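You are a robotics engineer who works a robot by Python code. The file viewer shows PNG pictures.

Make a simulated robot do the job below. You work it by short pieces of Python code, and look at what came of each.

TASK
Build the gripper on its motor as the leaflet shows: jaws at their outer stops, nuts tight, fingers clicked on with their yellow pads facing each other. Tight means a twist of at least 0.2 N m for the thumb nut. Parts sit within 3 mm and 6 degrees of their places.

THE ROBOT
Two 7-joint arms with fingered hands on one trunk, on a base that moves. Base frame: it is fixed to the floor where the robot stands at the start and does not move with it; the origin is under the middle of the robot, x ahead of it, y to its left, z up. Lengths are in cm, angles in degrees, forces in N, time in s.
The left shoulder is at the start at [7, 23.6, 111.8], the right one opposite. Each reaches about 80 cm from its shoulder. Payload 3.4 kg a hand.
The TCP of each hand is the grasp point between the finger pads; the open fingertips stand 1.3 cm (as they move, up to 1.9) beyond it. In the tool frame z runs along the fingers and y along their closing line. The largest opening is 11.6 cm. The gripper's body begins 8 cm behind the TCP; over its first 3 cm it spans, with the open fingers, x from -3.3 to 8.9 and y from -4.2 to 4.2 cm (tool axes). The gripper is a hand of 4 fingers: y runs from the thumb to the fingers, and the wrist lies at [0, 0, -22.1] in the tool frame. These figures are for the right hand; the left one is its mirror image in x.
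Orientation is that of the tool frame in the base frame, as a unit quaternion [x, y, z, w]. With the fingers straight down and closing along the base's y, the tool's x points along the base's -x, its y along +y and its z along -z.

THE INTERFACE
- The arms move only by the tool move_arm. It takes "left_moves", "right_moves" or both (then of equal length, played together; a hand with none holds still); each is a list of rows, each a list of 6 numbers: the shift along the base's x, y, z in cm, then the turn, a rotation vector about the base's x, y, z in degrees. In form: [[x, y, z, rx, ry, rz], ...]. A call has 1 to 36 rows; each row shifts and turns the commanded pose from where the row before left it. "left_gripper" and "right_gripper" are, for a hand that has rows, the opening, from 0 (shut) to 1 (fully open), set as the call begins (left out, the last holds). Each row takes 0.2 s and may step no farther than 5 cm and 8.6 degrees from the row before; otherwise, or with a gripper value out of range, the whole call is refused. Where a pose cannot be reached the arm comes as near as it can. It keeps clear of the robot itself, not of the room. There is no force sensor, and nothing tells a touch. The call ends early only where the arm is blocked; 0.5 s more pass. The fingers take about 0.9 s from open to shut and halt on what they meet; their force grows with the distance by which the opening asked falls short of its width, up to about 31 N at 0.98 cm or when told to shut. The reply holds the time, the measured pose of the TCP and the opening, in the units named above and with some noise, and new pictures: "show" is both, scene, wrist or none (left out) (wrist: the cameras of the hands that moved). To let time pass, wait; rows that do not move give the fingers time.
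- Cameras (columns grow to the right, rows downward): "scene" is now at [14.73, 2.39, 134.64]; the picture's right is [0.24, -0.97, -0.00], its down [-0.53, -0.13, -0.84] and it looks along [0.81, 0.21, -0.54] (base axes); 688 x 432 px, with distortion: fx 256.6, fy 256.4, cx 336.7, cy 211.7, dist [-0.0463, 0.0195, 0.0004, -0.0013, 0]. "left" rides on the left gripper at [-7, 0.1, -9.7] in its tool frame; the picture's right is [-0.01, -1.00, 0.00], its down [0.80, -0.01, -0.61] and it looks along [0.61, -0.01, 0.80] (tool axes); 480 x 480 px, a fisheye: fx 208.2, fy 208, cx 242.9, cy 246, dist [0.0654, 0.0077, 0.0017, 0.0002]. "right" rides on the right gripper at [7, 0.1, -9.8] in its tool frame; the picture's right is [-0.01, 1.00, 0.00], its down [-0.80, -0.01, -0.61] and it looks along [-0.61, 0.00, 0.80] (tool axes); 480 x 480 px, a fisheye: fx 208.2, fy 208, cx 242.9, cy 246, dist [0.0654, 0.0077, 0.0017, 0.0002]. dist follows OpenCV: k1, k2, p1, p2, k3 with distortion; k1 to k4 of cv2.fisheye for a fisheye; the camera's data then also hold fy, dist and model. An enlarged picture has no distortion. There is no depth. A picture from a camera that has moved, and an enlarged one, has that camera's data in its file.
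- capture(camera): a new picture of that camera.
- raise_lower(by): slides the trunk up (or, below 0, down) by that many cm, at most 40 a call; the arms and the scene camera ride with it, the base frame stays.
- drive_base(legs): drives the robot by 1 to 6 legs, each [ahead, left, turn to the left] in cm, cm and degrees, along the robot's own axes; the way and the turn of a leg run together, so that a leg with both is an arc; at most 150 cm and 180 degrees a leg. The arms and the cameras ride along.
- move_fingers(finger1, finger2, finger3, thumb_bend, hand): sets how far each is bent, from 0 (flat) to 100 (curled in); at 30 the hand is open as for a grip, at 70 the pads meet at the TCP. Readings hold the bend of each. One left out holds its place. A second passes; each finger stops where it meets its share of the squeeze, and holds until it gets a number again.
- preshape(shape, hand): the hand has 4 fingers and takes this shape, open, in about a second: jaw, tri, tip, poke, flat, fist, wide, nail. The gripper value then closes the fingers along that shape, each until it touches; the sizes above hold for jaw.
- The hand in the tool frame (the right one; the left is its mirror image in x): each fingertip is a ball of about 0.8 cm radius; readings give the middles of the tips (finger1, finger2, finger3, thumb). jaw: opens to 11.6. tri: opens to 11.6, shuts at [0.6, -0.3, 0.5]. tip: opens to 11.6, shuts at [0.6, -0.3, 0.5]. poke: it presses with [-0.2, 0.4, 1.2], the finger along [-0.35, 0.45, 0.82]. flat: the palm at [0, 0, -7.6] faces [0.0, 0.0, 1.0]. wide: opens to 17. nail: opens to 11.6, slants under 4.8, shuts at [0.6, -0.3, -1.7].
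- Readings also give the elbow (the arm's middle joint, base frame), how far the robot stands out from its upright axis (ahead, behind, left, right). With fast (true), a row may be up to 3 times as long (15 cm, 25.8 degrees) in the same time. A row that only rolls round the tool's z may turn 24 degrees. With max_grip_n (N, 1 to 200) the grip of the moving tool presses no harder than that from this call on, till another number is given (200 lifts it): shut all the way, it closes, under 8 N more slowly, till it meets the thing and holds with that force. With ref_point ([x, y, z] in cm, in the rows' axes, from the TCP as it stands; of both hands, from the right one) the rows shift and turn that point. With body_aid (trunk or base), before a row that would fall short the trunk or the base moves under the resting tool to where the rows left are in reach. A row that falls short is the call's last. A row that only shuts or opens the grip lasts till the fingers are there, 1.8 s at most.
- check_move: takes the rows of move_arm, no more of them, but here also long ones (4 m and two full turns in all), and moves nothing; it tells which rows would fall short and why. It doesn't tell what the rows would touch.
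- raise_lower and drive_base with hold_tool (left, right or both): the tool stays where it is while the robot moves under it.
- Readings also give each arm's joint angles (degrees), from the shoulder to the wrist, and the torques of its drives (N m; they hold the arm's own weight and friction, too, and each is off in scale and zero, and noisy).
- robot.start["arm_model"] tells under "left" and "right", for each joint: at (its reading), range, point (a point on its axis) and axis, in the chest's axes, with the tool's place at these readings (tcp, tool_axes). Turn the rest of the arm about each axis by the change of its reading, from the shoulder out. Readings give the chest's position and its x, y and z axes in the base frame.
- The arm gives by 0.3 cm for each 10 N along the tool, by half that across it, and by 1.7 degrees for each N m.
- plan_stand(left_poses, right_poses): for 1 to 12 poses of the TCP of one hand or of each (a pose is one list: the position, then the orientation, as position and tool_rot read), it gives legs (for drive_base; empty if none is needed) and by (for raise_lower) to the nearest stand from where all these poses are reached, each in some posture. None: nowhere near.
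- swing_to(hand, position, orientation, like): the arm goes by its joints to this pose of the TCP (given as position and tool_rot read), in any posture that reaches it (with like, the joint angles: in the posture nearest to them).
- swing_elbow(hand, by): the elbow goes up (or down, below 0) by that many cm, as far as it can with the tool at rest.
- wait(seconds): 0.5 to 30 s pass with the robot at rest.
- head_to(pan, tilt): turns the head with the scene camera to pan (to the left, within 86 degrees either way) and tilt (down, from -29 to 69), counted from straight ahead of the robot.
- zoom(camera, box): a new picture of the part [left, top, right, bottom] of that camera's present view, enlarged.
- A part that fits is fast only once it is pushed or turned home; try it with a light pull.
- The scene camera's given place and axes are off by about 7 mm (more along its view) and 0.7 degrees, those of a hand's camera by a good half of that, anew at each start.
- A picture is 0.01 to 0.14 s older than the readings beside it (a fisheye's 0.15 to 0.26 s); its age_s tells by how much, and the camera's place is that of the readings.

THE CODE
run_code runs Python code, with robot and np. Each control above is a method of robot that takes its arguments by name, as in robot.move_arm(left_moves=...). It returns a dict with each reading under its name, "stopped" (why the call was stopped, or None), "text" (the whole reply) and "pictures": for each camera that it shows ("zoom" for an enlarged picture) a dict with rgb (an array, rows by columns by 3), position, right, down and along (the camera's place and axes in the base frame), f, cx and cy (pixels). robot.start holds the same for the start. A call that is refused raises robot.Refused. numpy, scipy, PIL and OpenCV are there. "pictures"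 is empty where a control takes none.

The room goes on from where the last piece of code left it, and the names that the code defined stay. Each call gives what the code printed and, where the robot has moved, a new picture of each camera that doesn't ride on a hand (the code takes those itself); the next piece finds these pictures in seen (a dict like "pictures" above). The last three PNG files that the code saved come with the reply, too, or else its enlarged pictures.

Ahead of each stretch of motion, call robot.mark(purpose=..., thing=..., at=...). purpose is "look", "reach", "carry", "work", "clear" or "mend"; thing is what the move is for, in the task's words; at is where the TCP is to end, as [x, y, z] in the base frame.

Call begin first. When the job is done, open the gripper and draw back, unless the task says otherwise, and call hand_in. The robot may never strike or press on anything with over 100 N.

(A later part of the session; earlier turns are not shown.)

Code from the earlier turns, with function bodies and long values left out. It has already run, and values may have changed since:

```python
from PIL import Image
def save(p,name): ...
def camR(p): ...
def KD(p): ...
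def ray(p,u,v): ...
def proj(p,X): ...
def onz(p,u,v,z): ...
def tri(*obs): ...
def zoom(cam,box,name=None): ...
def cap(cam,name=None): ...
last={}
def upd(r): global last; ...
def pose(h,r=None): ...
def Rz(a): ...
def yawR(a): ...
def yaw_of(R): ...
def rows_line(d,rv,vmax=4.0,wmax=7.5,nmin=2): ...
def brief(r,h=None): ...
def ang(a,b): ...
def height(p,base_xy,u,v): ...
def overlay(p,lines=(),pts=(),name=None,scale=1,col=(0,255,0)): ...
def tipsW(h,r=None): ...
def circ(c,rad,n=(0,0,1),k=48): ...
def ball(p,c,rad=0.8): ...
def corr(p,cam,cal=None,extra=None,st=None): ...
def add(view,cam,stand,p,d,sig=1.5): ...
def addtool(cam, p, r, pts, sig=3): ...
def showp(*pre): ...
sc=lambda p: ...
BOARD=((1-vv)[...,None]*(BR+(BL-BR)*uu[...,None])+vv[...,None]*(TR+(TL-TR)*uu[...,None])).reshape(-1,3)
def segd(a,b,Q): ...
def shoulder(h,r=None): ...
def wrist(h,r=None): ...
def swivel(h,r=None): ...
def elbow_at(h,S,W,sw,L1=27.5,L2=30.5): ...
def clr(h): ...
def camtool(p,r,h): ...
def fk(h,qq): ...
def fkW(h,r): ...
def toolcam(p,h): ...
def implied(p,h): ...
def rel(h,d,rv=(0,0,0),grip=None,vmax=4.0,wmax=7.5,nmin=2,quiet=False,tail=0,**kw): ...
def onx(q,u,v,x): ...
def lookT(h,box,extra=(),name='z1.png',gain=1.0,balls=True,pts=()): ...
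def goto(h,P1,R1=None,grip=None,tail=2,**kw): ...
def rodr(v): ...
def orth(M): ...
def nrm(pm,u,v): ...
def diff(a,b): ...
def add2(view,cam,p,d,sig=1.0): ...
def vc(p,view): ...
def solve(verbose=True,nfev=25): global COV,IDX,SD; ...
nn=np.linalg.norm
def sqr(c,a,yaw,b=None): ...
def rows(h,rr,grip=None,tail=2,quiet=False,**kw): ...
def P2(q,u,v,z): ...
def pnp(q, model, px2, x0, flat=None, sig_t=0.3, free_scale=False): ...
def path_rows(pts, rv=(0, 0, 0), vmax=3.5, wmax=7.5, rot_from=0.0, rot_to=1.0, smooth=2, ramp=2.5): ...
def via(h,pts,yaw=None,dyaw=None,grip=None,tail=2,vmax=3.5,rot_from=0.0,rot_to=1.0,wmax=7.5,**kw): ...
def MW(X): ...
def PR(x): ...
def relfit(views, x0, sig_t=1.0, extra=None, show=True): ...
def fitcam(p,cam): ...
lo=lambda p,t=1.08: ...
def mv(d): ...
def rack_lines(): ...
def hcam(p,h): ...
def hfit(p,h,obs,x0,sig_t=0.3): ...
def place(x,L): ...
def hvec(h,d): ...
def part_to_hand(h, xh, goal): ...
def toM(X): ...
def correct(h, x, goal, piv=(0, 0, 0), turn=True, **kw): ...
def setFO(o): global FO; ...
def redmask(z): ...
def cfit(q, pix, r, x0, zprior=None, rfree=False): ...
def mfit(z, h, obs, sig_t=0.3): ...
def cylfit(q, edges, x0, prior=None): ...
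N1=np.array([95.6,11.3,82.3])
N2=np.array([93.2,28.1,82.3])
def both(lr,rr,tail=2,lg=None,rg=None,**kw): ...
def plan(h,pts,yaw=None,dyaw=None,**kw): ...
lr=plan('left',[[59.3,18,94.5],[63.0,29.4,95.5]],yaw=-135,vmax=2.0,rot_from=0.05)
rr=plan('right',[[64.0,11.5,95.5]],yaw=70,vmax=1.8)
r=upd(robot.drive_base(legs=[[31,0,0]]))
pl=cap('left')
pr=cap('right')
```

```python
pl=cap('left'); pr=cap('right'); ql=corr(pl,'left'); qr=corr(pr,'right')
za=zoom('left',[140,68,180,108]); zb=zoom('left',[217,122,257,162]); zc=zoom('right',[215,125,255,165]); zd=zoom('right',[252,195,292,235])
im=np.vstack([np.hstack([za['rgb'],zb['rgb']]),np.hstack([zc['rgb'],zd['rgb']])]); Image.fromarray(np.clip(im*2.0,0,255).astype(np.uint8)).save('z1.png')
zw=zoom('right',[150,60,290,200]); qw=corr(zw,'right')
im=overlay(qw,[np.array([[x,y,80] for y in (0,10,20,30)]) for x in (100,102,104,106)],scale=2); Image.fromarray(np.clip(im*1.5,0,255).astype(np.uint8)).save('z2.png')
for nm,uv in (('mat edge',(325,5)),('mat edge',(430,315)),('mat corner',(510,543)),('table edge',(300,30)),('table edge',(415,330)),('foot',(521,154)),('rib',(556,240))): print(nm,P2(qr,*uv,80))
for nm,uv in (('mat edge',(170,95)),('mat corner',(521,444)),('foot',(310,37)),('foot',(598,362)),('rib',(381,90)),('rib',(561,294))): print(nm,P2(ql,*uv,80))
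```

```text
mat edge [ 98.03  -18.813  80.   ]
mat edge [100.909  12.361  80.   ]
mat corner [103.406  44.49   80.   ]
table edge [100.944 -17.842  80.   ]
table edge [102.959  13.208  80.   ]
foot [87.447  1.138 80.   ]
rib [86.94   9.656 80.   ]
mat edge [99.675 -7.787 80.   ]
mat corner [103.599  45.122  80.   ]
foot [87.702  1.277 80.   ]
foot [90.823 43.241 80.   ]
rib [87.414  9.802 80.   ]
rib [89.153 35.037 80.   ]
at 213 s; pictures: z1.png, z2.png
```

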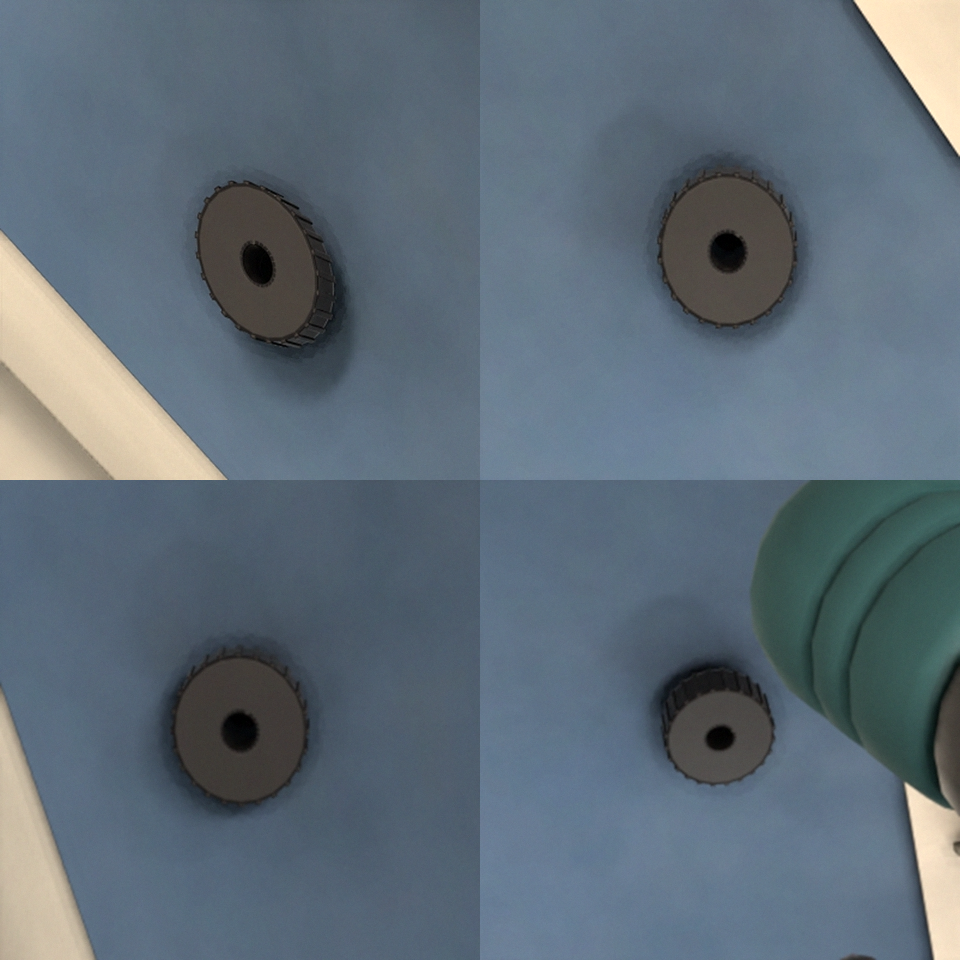

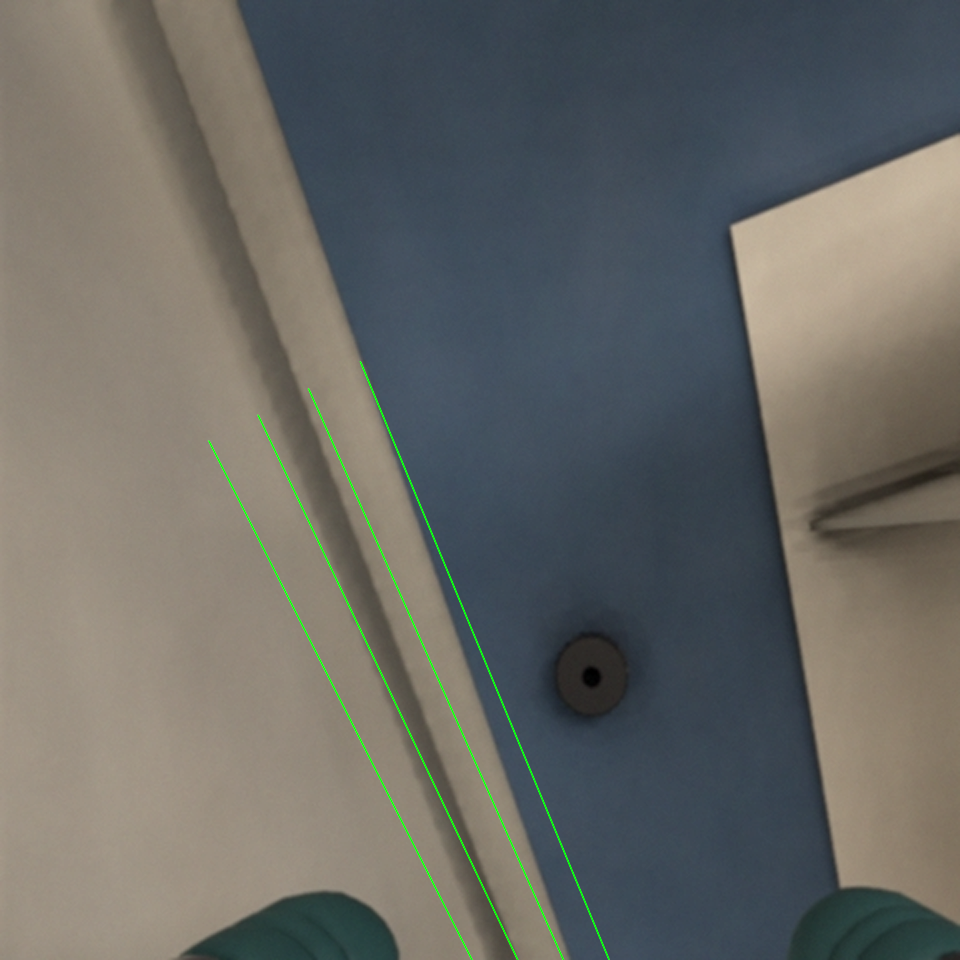

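```python
qa,qb,qc,qd=corr(za,'left'),corr(zb,'left'),corr(zc,'right'),corr(zd,'right')
n1,e1=tri((qa,257,262),(qc,240,251)); n2,e2=tri((qb,248,251),(qd,240,258)); print(n1,e1,n2,e2)
print('dia',nn(onz(qc,173,251,n1[2])-onz(qc,308,251,n1[2])),nn(onz(qb,180,251,n2[2])-onz(qb,316,251,n2[2])))
for t in (1.0,1.3,1.6): print(t,proj(qd,circ(n2-[0,0,t],1.4))[:,1].min(),proj(qa,circ(n1-[0,0,t],1.4))[:,0].max())
def exH(yaw): return np.array([np.cos(np.radians(yaw)),np.sin(np.radians(yaw)),0])
def hand_pts(h,T,yaw,op=4.3):
    s=1 if h=='left' else -1; ex=exH(yaw); ey=exH(yaw+90); pp=4.7+(op/2+0.8-2.1)*0.7+1.1
    return np.array([T+a*ex+b*ey for a,b in [(3,pp),(3,-pp),(-3,pp),(-3,-pp),(8.9*s,1.5),(8.9*s,-1.5),(-6*s,1.5),(-6*s,-1.5)]])
for yw in (70,90,110,130,150):
    T=n1+1.9*exH(yw); X=hand_pts('right',T,yw); print(yw,T,X[:,0].min(),X[:,0].max())
for yw in (-135,-120,-105):
    T=n2-1.9*exH(yw); X=hand_pts('left',T,yw); print(yw,T,X[:,0].min(),X[:,0].max())
```

```text
[96.275 11.271 82.025] [0.17, 0.17] [94.134 28.408 82.001] [0.17, 0.17]
dia 2.716114835678081 2.7108002368489936
1.0 193.2155315426267 336.4426909817065
1.3 187.81620934003826 340.6650644268657
1.6 182.47356854181936 344.8214503279522
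70 [96.925 13.056 82.025] 89.88992686135362 103.96071634115938
90 [96.275 13.171 82.025] 89.88048332893773 102.67048332893772
110 [95.626 13.056 82.025] 88.59025031671605 102.66103979652185
130 [95.054 12.726 82.025] 88.22696982772781 101.92406326142198
150 [94.63  12.221 82.025] 88.68388263904066 103.0876611554288
-135 [95.478 29.752 82.001] 88.12389411716728 102.121072850755
-120 [95.084 30.054 82.001] 88.04606930005146 102.12253421445443
-105 [94.626 30.244 82.001] 87.67250514852157 101.57961073737388
at 213 s; pictures: none, as the robot has not moved
```

```python
s=cap('scene'); qs=corr(s,'scene')
BT=np.array([[82.7,1.9,106.4],[85.0,43.0,106.7]])
ln=lambda a,b:np.linspace(a,b,30)
for dx in (0,):
    im1=overlay(ql,[ln(BT[0],BT[1])],scale=2); im2=overlay(qr,[ln(BT[0],BT[1])],scale=2)
Image.fromarray(np.hstack([im1[:560,400:],im2[:560,400:]])).save('z1.png')
zt=zoom('scene',[240,160,490,317]); overlay(corr(zt,'scene'),[ln(BT[0],BT[1])],name='z2.png',scale=2)
TR=n1+1.9*exH(90); TL=n2-1.9*exH(-135)
for h,T in (('right',TR),('left',TL)):
    S=shoulder(h); print(h,'swivel',swivel(h))
    for zz_ in (100,95,90,86,82.2):
        W=np.r_[T[:2],zz_+22.1]; print(zz_,round(nn(W-S),1),[round(segd(elbow_at(h,S,W,sw),W,BOARD+[0.6,0,0]),1) for sw in (-10,15,30,45,60)])
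print(robot.check_move(left_moves=[list(np.r_[TL+[0,0,0.2]-pose('left')[0],0,0,0])],right_moves=[list(np.r_[TR+[0,0,0.2]-pose('right')[0],0,0,20])])['text'][:600])
```

```text
right swivel -7.948113905776463
100 47.3 [np.float64(16.5), np.float64(19.5), np.float64(19.9), np.float64(19.9), np.float64(19.9)]
95 48.3 [np.float64(13.1), np.float64(15.7), np.float64(16.2), np.float64(16.2), np.float64(16.2)]
90 49.7 [np.float64(9.6), np.float64(12.2), np.float64(12.8), np.float64(13.1), np.float64(13.2)]
86 51.1 [np.float64(7.0), np.float64(9.5), np.float64(10.4), np.float64(10.8), np.float64(11.0)]
82.2 52.8 [np.float64(4.6), np.float64(7.1), np.float64(8.0), np.float64(8.6), np.float64(8.8)]
left swivel -8.93187908846175
100 45.0 [np.float64(15.6), np.float64(18.4), np.float64(18.7), np.float64(18.8), np.float64(18.8)]
95 46.0 [np.float64(11.9), np.float64(14.3), np.float64(14.8), np.float64(14.9), np.float64(14.9)]
90 47.5 [np.float64(8.2), np.float64(10.5), np.float64(11.3), np.float64(11.6), np.float64(11.8)]
86 49.0 [np.float64(5.3), np.float64(7.7), np.float64(8.7), np.float64(9.2), np.float64(9.5)]
82.2 50.7 [np.float64(2.7), np.float64(5.2), np.float64(6.3), np.float64(7.0), np.float64(7.5)]
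every row is in reach
left fingertips at the last pose, as now bent (base frame): [[96.0, 26.3, 81.8], [98.7, 29.0, 81.8], [94.6, 33.1, 81.8], [92.0, 30.5, 81.8]]
right fingertips at the last pose, as now bent (base frame): [[93.0, 11.2, 81.8], [93.0, 15.0, 81.8], [98.9, 15.0, 81.8], [99.0, 11.2, 81.9]]
at 213 s; pictures: scene, z1.png, z2.png
```

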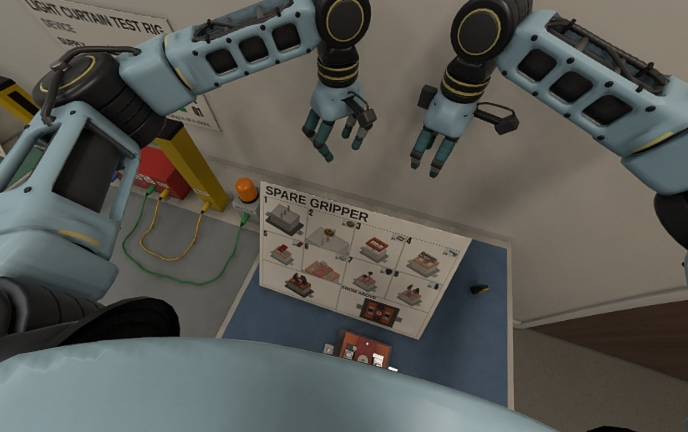

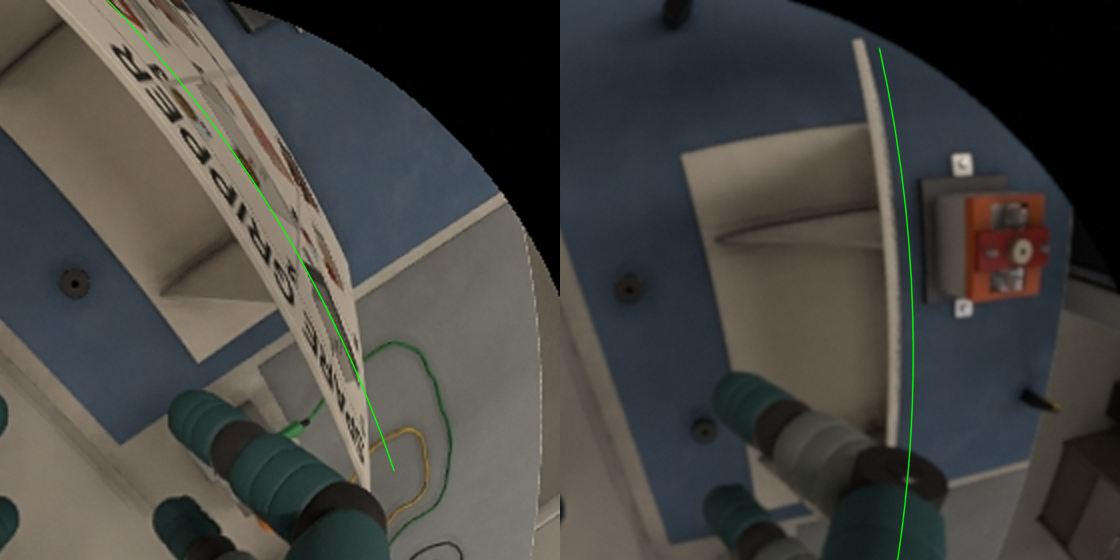

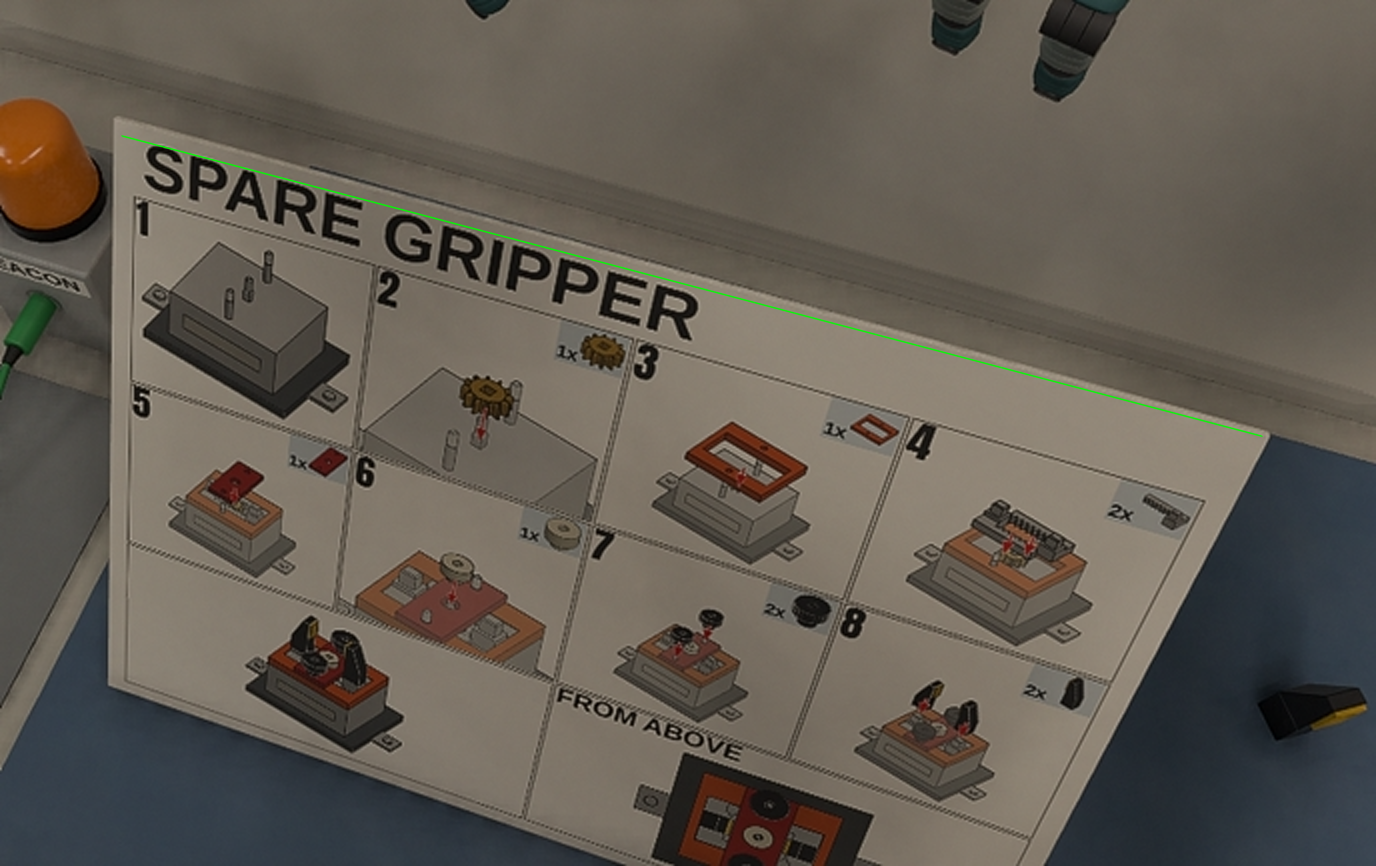

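```python
qz=corr(zt,'scene'); h2=lambda u,v:(u/2-.25,v/2-.25)
A,e=tri((qz,*h2(1271,432)),(qr,*h2(694,40))); print(A,e)
B,e=tri((qz,*h2(116,116)),(ql,*h2(766,490))); print(B,e)
for uv in ((447,0),(556,135),(660,277),(735,410)): print(P2(ql,*uv,106.6))
for uv in ((694,40),(716,150),(726,300),(727,440)): print(P2(qr,*uv,106.6))
```

```text
[ 83.24    1.371 105.86 ] [0.01, 0.01]
[ 86.6    44.225 105.614] [0.06, 0.06]
[ 85.037  18.574 106.6  ]
[ 85.712  24.178 106.6  ]
[ 85.975  30.302 106.6  ]
[ 86.272  37.382 106.6  ]
[ 83.658   1.574 106.6  ]
[ 83.869   5.394 106.6  ]
[ 84.449  10.909 106.6  ]
[ 84.867  17.429 106.6  ]
at 213 s; pictures: none, as the robot has not moved
```

```python
BOARD0=BOARD.copy()
top=np.linspace([83.3,1.4,105.9],[86.6,44.2,105.8],60); bot=np.linspace([68.7,2.5,80.2],[71.6,44.5,80.2],60)
BOARD=np.vstack([top*t+bot*(1-t) for t in np.linspace(0,1,40)])
robot.mark(purpose='reach',thing='thumb nuts',at=[float(TR[0]),float(TR[1]),82.2])
lr=plan('left',[[TL[0],TL[1],109],[TL[0],TL[1],93]],vmax=3.0)
rr=plan('right',[[TR[0]-0.6,TR[1],108],[TR[0]-0.4,TR[1],93]],yaw=90,vmax=3.0,rot_to=0.6)
r=both(lr,rr,tail=0)
print([ (h,clr(h),round(swivel(h))) for h in ('left','right')])
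r=upd(robot.swing_elbow(hand='left',by=13)); brief(r,'left')
r=upd(robot.swing_elbow(hand='right',by=11)); brief(r,'right')
print([ (h,clr(h),round(swivel(h))) for h in ('left','right')])
z,q=lookT('left',[170,90,310,230],name='z1.png',balls=False,gain=1.5)
z2,q2=lookT('right',[170,90,310,230],name='z2.png',balls=False,gain=1.5)
```

```text
t=216.2 stopped=None
left: P=[95.27 29.82 93.21] yaw=-135.0 zaxis=[-0.003 -0.003 -1.   ] w=4.21 q=[71.4, 28.9, -87.8, 84.7, 74.4, -81.7, 11.2] elbow=[76.11, 53.33, 120.83]
   tips=[[-1.9, 2.85, 0.5], [1.94, 2.89, 0.5], [1.89, -2.88, 0.45], [-1.85, -2.82, 0.5]] bend=[55.0, 55.0, 55.0, 56.0] tq=[14.25, -0.3, 6.48, 0.84, 0.04, -0.09, -0.06]
base=[45.17, 18.93, 0.4] chest=[45.67, 18.64, 128.6]
t=216.2 stopped=None
right: P=[95.51 12.92 93.15] yaw=90.0 zaxis=[ 0.004 -0.001 -1.   ] w=4.27 q=[72.4, 20.5, -89.2, 79.4, 74.2, -81.6, -119.6] elbow=[77.7, -11.81, 120.8]
   tips=[[1.85, 3.07, 0.52], [-1.93, 3.03, 0.51], [-1.9, -2.91, 0.5], [1.94, -2.98, 0.45]] bend=[55.0, 55.0, 55.0, 55.0] tq=[12.54, -0.69, 5.82, 1.43, 0.06, -0.08, 0.14]
base=[45.17, 18.93, 0.4] chest=[45.67, 18.64, 128.6]
[('left', np.float64(11.7), -6), ('right', np.float64(12.5), -6)]
t=217.7 stopped=None
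left: P=[95.41 29.75 93.28] yaw=-135.0 zaxis=[-0.003 -0.003 -1.   ] w=4.21 q=[104.5, 16.7, -135.1, 84.8, 112.1, -52.2, 9.4] elbow=[78.3, 48.27, 133.33]
   tips=[[-1.9, 2.85, 0.5], [1.94, 2.89, 0.5], [1.89, -2.88, 0.45], [-1.85, -2.82, 0.5]] bend=[55.0, 55.0, 55.0, 56.0] tq=[13.61, -0.2, 5.36, -2.01, 0.0, -0.17, -0.04]
base=[45.17, 18.93, 0.4] chest=[45.64, 18.78, 128.58]
t=219.0 stopped=None
right: P=[95.52 12.94 93.16] yaw=90.0 zaxis=[ 0.006  0.    -1.   ] w=4.27 q=[100.4, 10.8, -130.0, 79.5, 109.6, -55.4, -120.4] elbow=[79.65, -7.31, 131.87]
   tips=[[1.85, 3.07, 0.52], [-1.93, 3.03, 0.51], [-1.9, -2.91, 0.5], [1.94, -2.98, 0.45]] bend=[55.0, 55.0, 55.0, 55.0] tq=[13.02, 0.36, 4.43, -1.34, 0.03, 0.02, 0.14]
base=[45.17, 18.93, 0.4] chest=[45.66, 18.91, 128.69]
[('left', np.float64(13.7), 40), ('right', np.float64(14.6), 37)]
at 219 s; pictures: scene, z1.png, z2.png
```

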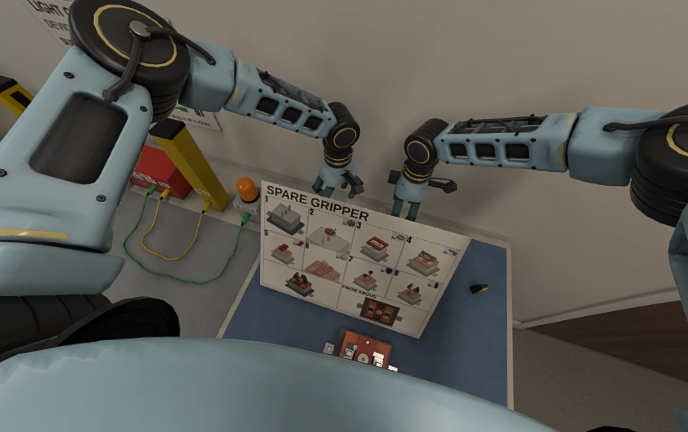

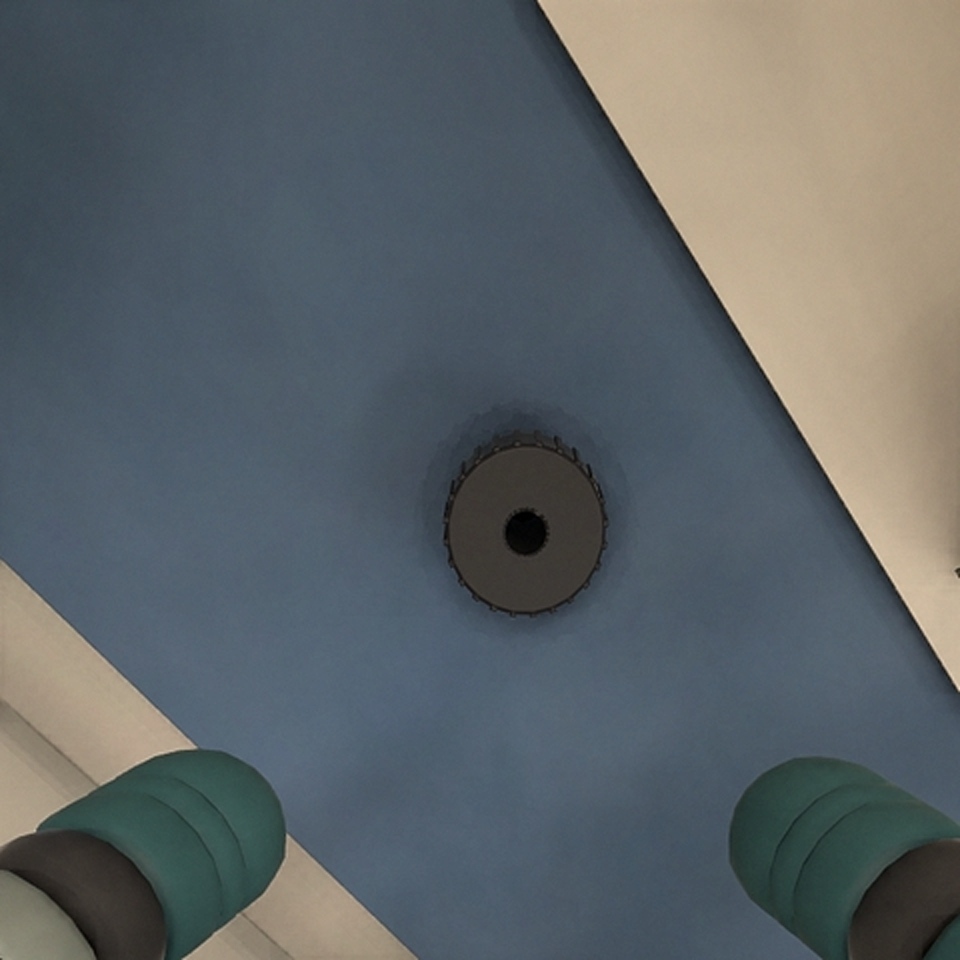

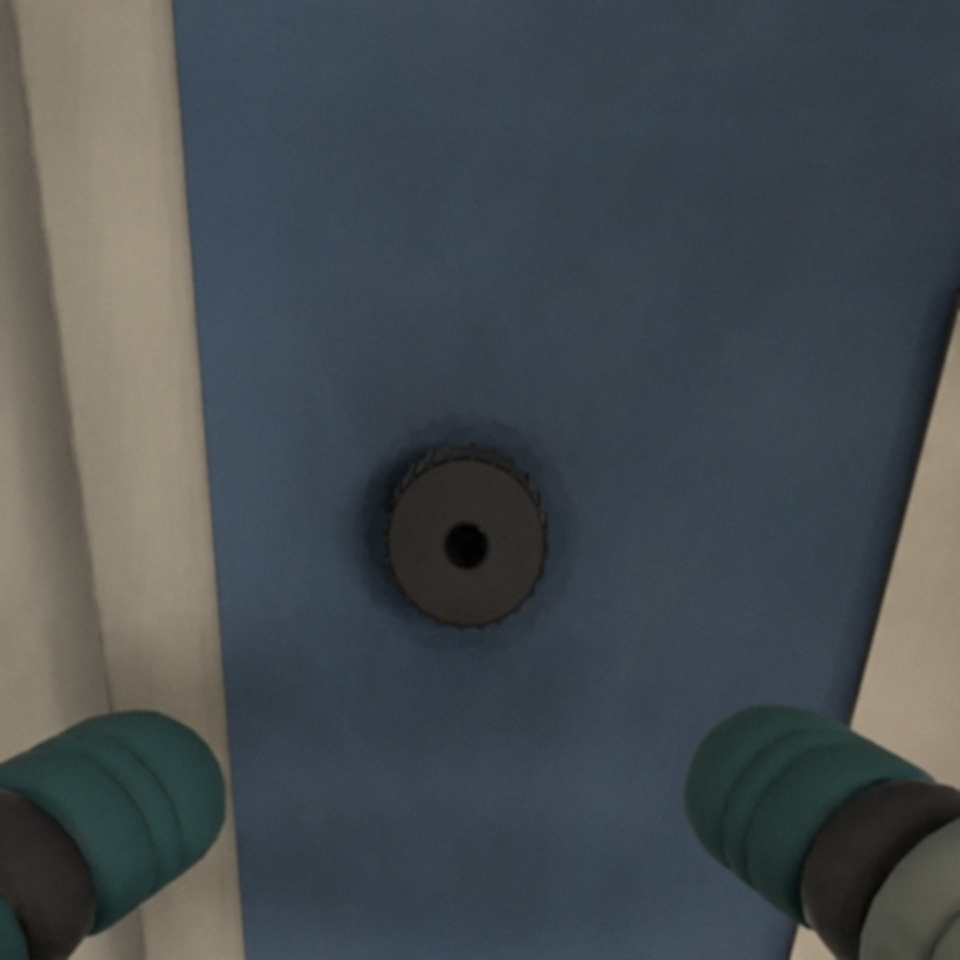

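```python
PL,RL=pose('left'); PRt,RR=pose('right')
nl=P2(corr(z,'left'),526,532,82.0); nr=P2(corr(z2,'right'),466,546,82.0); print(nl,nr)
TL=nl-1.86*exH(-135); TR=nr+1.9*exH(90)
lr=plan('left',[[TL[0],TL[1],90],[TL[0],TL[1],85]],vmax=1.6)
rr=plan('right',[[TR[0],TR[1],90],[TR[0],TR[1],85]],vmax=1.6)
r=both(lr,rr,tail=3)
print([ (h,clr(h),round(swivel(h))) for h in ('left','right')])
z,q=lookT('left',[170,140,310,280],name='z1.png',gain=1.8)
z2,q2=lookT('right',[170,140,310,280],name='z2.png',gain=1.8)
```

```text
[93.472 28.567 82.   ] [95.786 11.242 82.   ]
t=221.1 stopped=None
left: P=[94.64 29.96 84.95] yaw=-135.0 zaxis=[-0.003 -0.003 -1.   ] w=4.21 q=[85.9, 18.2, -125.4, 75.7, 96.0, -53.4, 11.3] elbow=[78.54, 48.75, 125.24]
   tips=[[-1.9, 2.85, 0.5], [1.94, 2.89, 0.5], [1.89, -2.88, 0.45], [-1.85, -2.82, 0.5]] bend=[55.0, 55.0, 55.0, 56.0] tq=[14.64, -0.33, 5.27, -0.45, 0.02, -0.02, -0.07]
base=[45.17, 18.93, 0.4] chest=[45.67, 18.58, 128.72]
t=221.1 stopped=None
right: P=[95.71 13.4  84.93] yaw=90.0 zaxis=[ 0.006 -0.003 -1.   ] w=4.27 q=[84.5, 8.4, -125.2, 67.2, 99.3, -54.7, -121.9] elbow=[79.53, -6.69, 124.11]
   tips=[[1.85, 3.07, 0.52], [-1.93, 3.03, 0.51], [-1.9, -2.91, 0.5], [1.94, -2.98, 0.45]] bend=[55.0, 55.0, 55.0, 55.0] tq=[12.52, 0.39, 4.45, -0.42, 0.06, 0.02, 0.16]
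base=[45.17, 18.93, 0.4] chest=[45.67, 18.58, 128.72]
[('left', np.float64(7.5), 28), ('right', np.float64(9.4), 26)]
at 221 s; pictures: scene, z1.png, z2.png
```

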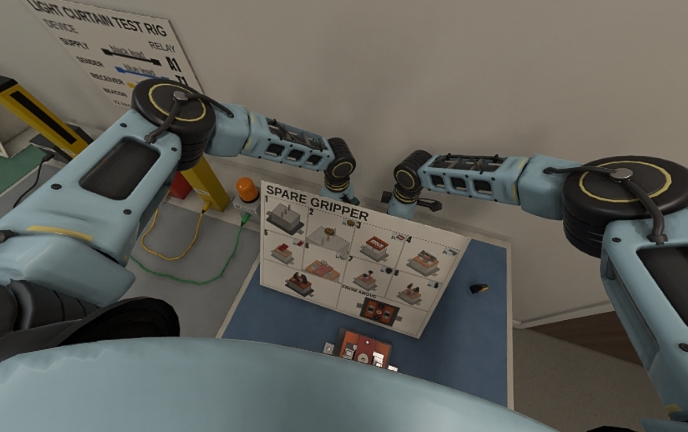

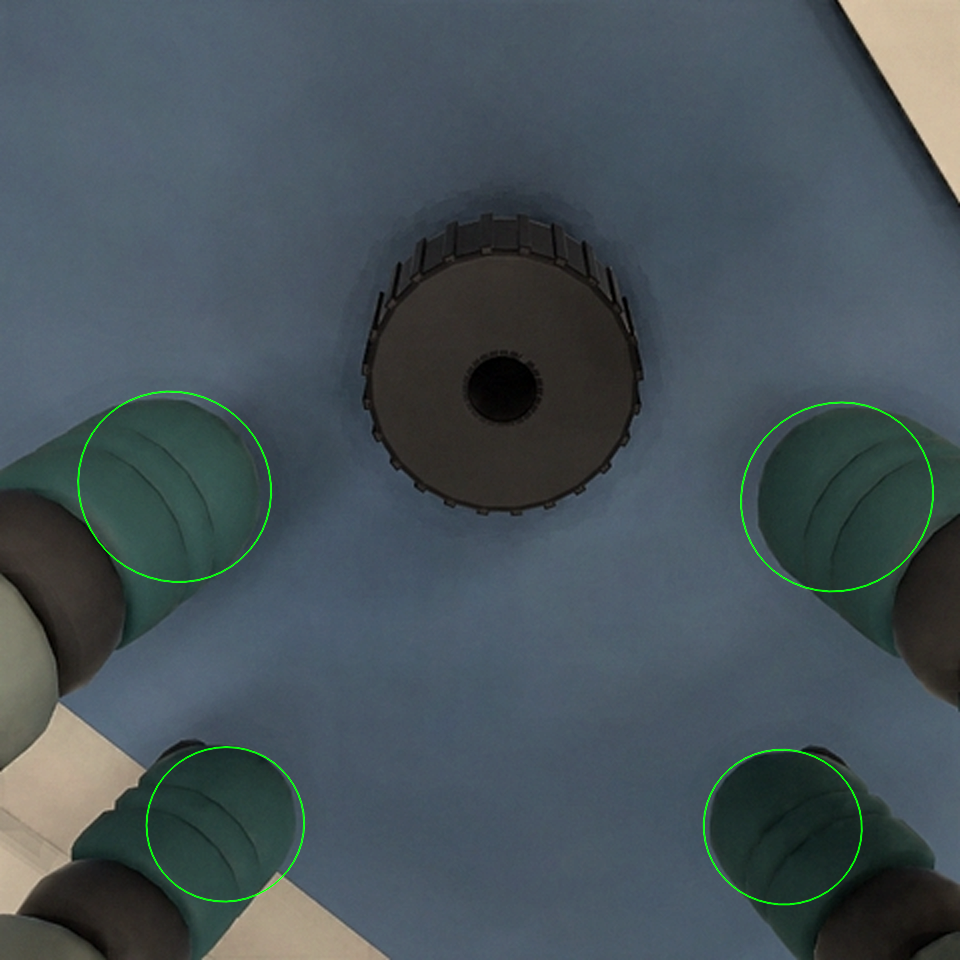

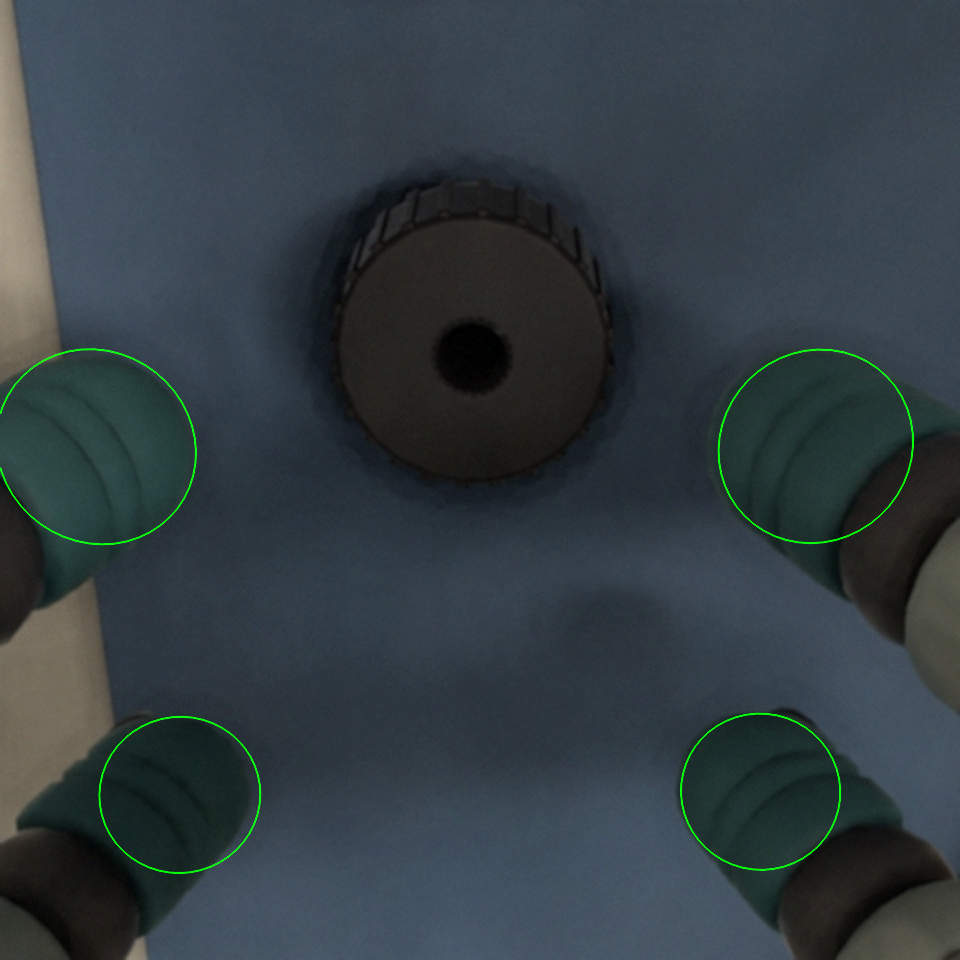

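```python
qL=hcam(z,'left'); qR=hcam(z2,'right')
pixL=[(366,385),(640,385),(503,252),(503,512)]; pixR=[(336,350),(610,350),(472,214),(473,483)]
for qq,pix,cen,s,bot_ in ((qL,pixL,(503,388),1,214),(qR,pixR,(473,356),-1,180)):
    for zz_ in (-2.7,-2.95,-3.2):
        c,_=cfit(qq,pix,1.35,[s*1.9,0,-3],zprior=(zz_,0.001),rfree=True)
        print(zz_,c,P2(qq,*cen,zz_),[ (t,np.round(2*proj(qq,[c[:3]+[s*(c[3]+0.04),0,-t]])[0]+.5)[1]) for t in (1.0,1.2,1.4)],bot_)
print(tri((corr(z,'left'),*h2(503,388)),(qb,248,251)),tri((corr(z2,'right'),*h2(473,356)),(qc,240,251)))
```

```text
-2.7 [ 1.882  0.038 -2.7    1.355] [ 1.906  0.038 -2.7  ] [(1.0, np.float64(216.0)), (1.2, np.float64(210.0)), (1.4, np.float64(204.0))] 214
-2.95 [ 1.778  0.036 -2.95   1.383] [ 1.803  0.037 -2.95 ] [(1.0, np.float64(216.0)), (1.2, np.float64(211.0)), (1.4, np.float64(205.0))] 214
-3.2 [ 1.674  0.035 -3.2    1.41 ] [ 1.7    0.035 -3.2  ] [(1.0, np.float64(217.0)), (1.2, np.float64(211.0)), (1.4, np.float64(206.0))] 214
-2.7 [-1.836  0.144 -2.7    1.351] [-1.848  0.143 -2.7  ] [(1.0, np.float64(181.0)), (1.2, np.float64(176.0)), (1.4, np.float64(171.0))] 180
-2.95 [-1.741  0.138 -2.95   1.379] [-1.754  0.137 -2.95 ] [(1.0, np.float64(182.0)), (1.2, np.float64(177.0)), (1.4, np.float64(172.0))] 180
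-3.2 [-1.646  0.132 -3.2    1.406] [-1.659  0.131 -3.2  ] [(1.0, np.float64(183.0)), (1.2, np.float64(178.0)), (1.4, np.float64(173.0))] 180
(array([94.187, 28.824, 80.511]), [0.39, 0.39]) (array([95.772, 11.   , 83.246]), [0.23, 0.23])
at 221 s; pictures: none, as the robot has not moved
```

```python
r=upd(robot.swing_elbow(hand='left',by=5)); brief(r,'left'); print(clr('left'),swivel('left'))
dl=hvec('left',[0.0,0.04,0]); dr=hvec('right',[0.1,0.14,0])
dz=(0.5,0.8,0.8,0.6)
lr=[[dl[0]*(i==0),dl[1]*(i==0),-v] for i,v in enumerate(dz)]; rr=[[dr[0]*(i==0),dr[1]*(i==0),-v] for i,v in enumerate(dz)]
r=both(lr,rr,tail=3)
print([ (h,clr(h),round(swivel(h))) for h in ('left','right')])
z,q=lookT('left',[170,140,310,280],name='z1.png',gain=1.8)
z2,q2=lookT('right',[170,140,310,280],name='z2.png',gain=1.8)
```

```text
t=222.2 stopped=None
left: P=[94.66 29.95 84.97] yaw=-135.0 zaxis=[-0.003 -0.003 -1.   ] w=4.21 q=[95.0, 9.6, -142.3, 75.7, 114.2, -42.6, 7.4] elbow=[79.46, 45.18, 128.93]
   tips=[[-1.9, 2.85, 0.5], [1.94, 2.89, 0.5], [1.89, -2.88, 0.45], [-1.85, -2.82, 0.5]] bend=[55.0, 55.0, 55.0, 56.0] tq=[13.97, 0.06, 4.7, -2.03, -0.03, -0.14, -0.1]
base=[45.17, 18.92, 0.4] chest=[45.68, 18.59, 128.75]
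8.1 47.63710114463378
t=223.7 stopped=None
left: P=[94.68 29.72 82.26] yaw=-135.0 zaxis=[-0.003 -0.003 -1.   ] w=4.21 q=[88.8, 10.1, -138.9, 71.1, 109.2, -43.7, 7.8] elbow=[79.05, 45.22, 125.8]
   tips=[[-1.9, 2.85, 0.5], [1.94, 2.89, 0.5], [1.89, -2.88, 0.45], [-1.85, -2.82, 0.5]] bend=[55.0, 55.0, 55.0, 56.0] tq=[14.4, -0.07, 4.21, -1.44, 0.01, -0.03, -0.05]
base=[45.17, 18.92, 0.4] chest=[45.6, 18.65, 128.5]
t=223.7 stopped=None
right: P=[95.65 13.4  82.16] yaw=90.0 zaxis=[ 0.006 -0.003 -1.   ] w=4.27 q=[80.4, 6.6, -125.4, 62.6, 98.3, -53.2, -123.2] elbow=[79.19, -5.43, 122.42]
   tips=[[1.85, 3.07, 0.52], [-1.93, 3.03, 0.51], [-1.9, -2.91, 0.5], [1.94, -2.98, 0.45]] bend=[55.0, 55.0, 55.0, 55.0] tq=[12.99, -0.1, 4.08, -0.31, 0.02, 0.0, 0.18]
base=[45.17, 18.92, 0.4] chest=[45.6, 18.65, 128.5]
[('left', np.float64(6.4), 43), ('right', np.float64(7.7), 28)]
at 224 s; pictures: scene, z1.png, z2.png
```

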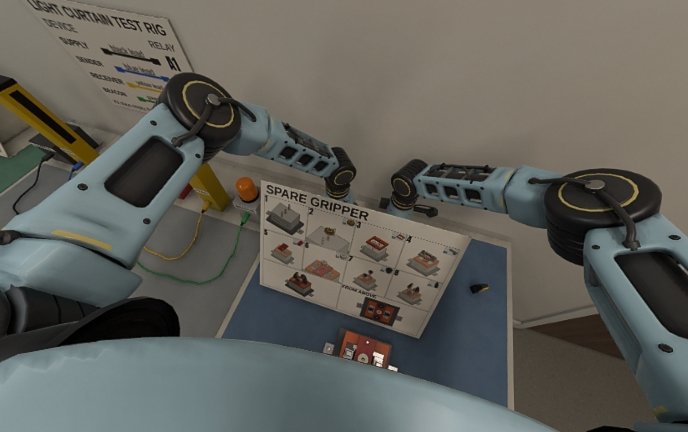

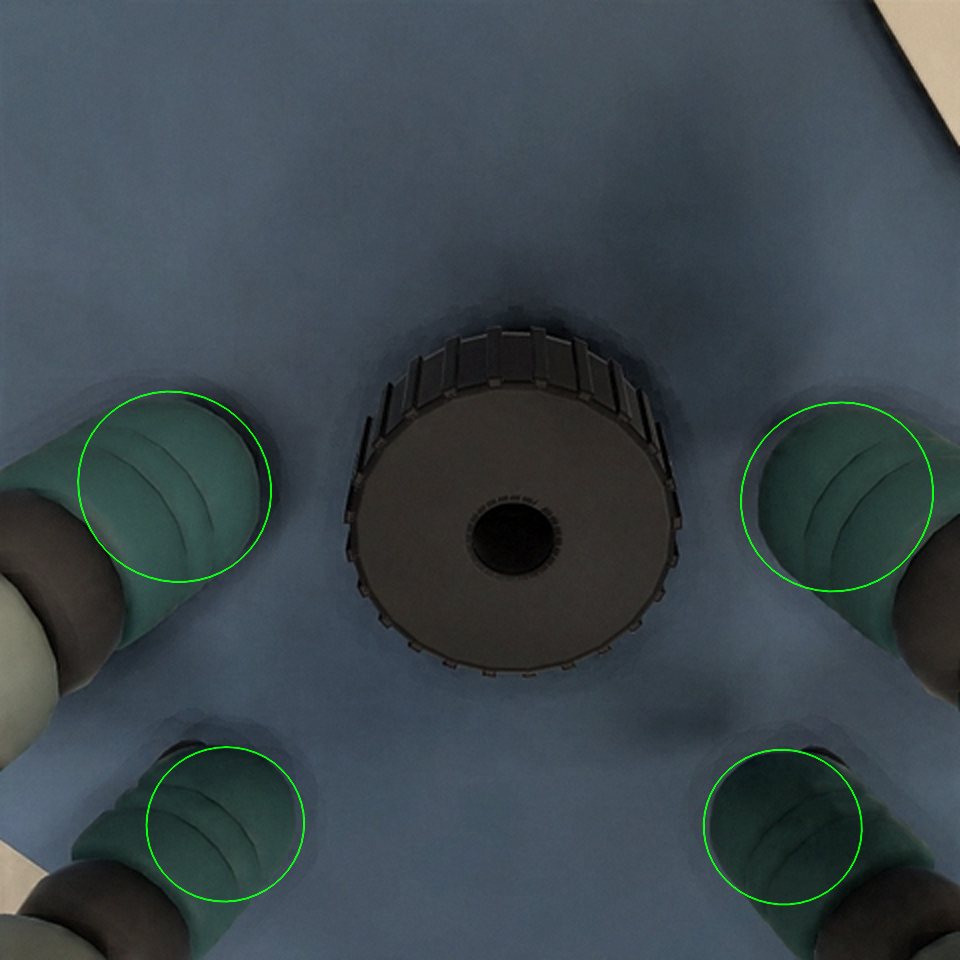

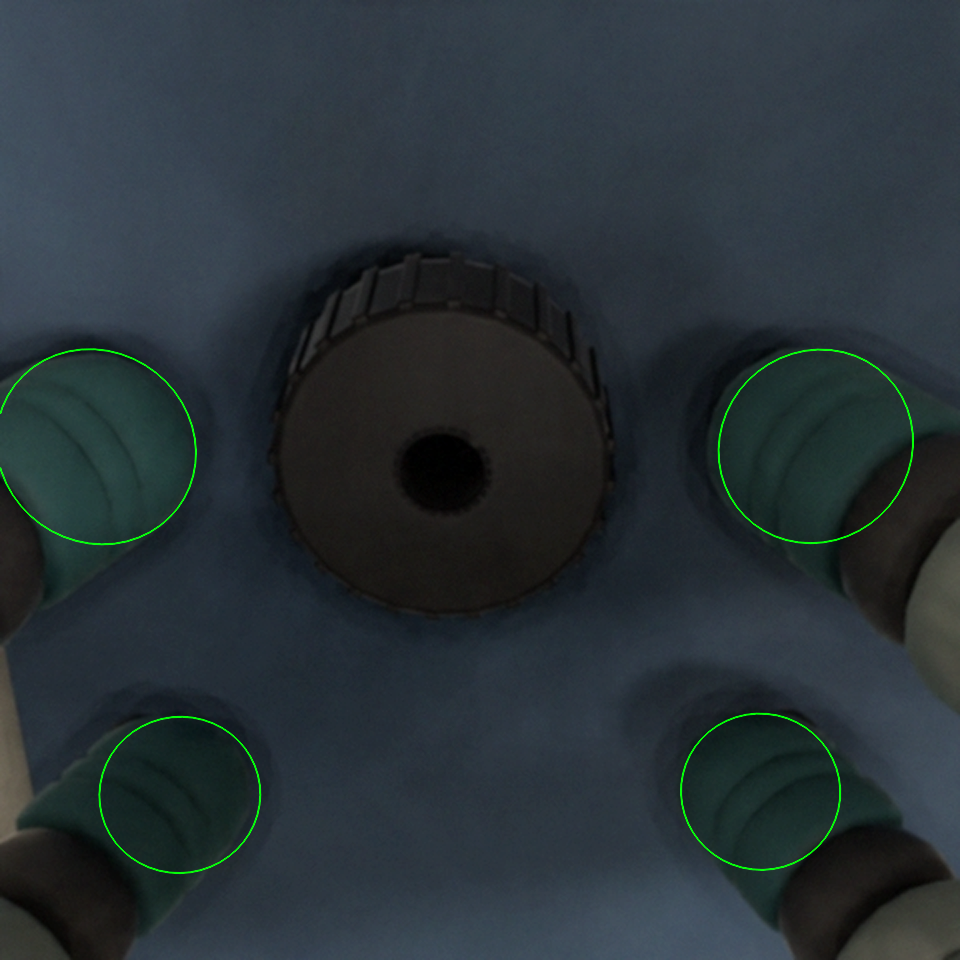

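```python
qL=hcam(z,'left'); qR=hcam(z2,'right')
pixL=[(349,530),(677,533),(513,382),(513,672)]; pixR=[(275,462),(611,460),(443,304),(443,614)]
for qq,pix,cen,s in ((qL,pixL,(513,538),1),(qR,pixR,(443,473),-1)):
    for zz_ in (0.15,-0.05,-0.25):
        c,_=cfit(qq,pix,1.35,[s*1.9,0,0],zprior=(zz_,0.001),rfree=True)
        print(zz_,c,P2(qq,*cen,zz_))
```

```text
0.15 [ 1.792 -0.038  0.15   1.345] [ 1.793 -0.038  0.15 ]
-0.05 [ 1.681 -0.042 -0.05   1.373] [ 1.683 -0.041 -0.05 ]
-0.25 [ 1.571 -0.045 -0.25   1.402] [ 1.573 -0.045 -0.25 ]
0.15 [-1.984 -0.046  0.15   1.343] [-1.968 -0.05   0.15 ]
-0.05 [-1.888 -0.057 -0.05   1.372] [-1.872 -0.06  -0.05 ]
-0.25 [-1.792 -0.067 -0.25   1.4  ] [-1.776 -0.07  -0.25 ]
at 224 s; pictures: none, as the robot has not moved
```

```python
dl=hvec('left',[-0.14,-0.03,0])
r=both([[dl[0],dl[1],0]],[[0,0,0]],tail=6,lg=0,rg=0,max_grip_n=5)
z,q=lookT('left',[170,140,310,280],name='z1.png',gain=1.8)
z2,q2=lookT('right',[170,140,310,280],name='z2.png',gain=1.8)
```

```text
t=225.7 stopped=None
left: P=[94.88 29.88 82.27] yaw=-135.0 zaxis=[-0.003 -0.003 -1.   ] w=1.23 q=[87.7, 11.3, -136.7, 70.8, 106.8, -45.0, 8.1] elbow=[79.04, 45.77, 125.47]
   tips=[[-1.83, 2.04, 0.48], [1.92, 0.64, 0.49], [1.84, -0.69, 0.36], [-1.86, -1.73, 0.53]] bend=[61.0, 71.0, 71.0, 64.0] tq=[13.82, -0.41, 4.26, -1.65, 0.0, -0.04, -0.03]
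base=[45.17, 18.93, 0.4] chest=[45.61, 18.65, 128.53]
t=225.7 stopped=None
right: P=[95.67 13.39 82.17] yaw=90.0 zaxis=[ 0.006 -0.003 -1.   ] w=1.53 q=[80.4, 6.6, -125.4, 62.5, 98.3, -53.2, -123.2] elbow=[79.19, -5.43, 122.42]
   tips=[[1.9, 2.04, 0.43], [-1.87, 0.74, 0.46], [-1.83, -0.58, 0.43], [1.86, -1.83, 0.36]] bend=[62.0, 71.0, 71.0, 62.0] tq=[12.7, -0.12, 4.21, -0.62, 0.03, -0.01, 0.14]
base=[45.17, 18.93, 0.4] chest=[45.61, 18.65, 128.53]
at 226 s; pictures: scene, z1.png, z2.png
```

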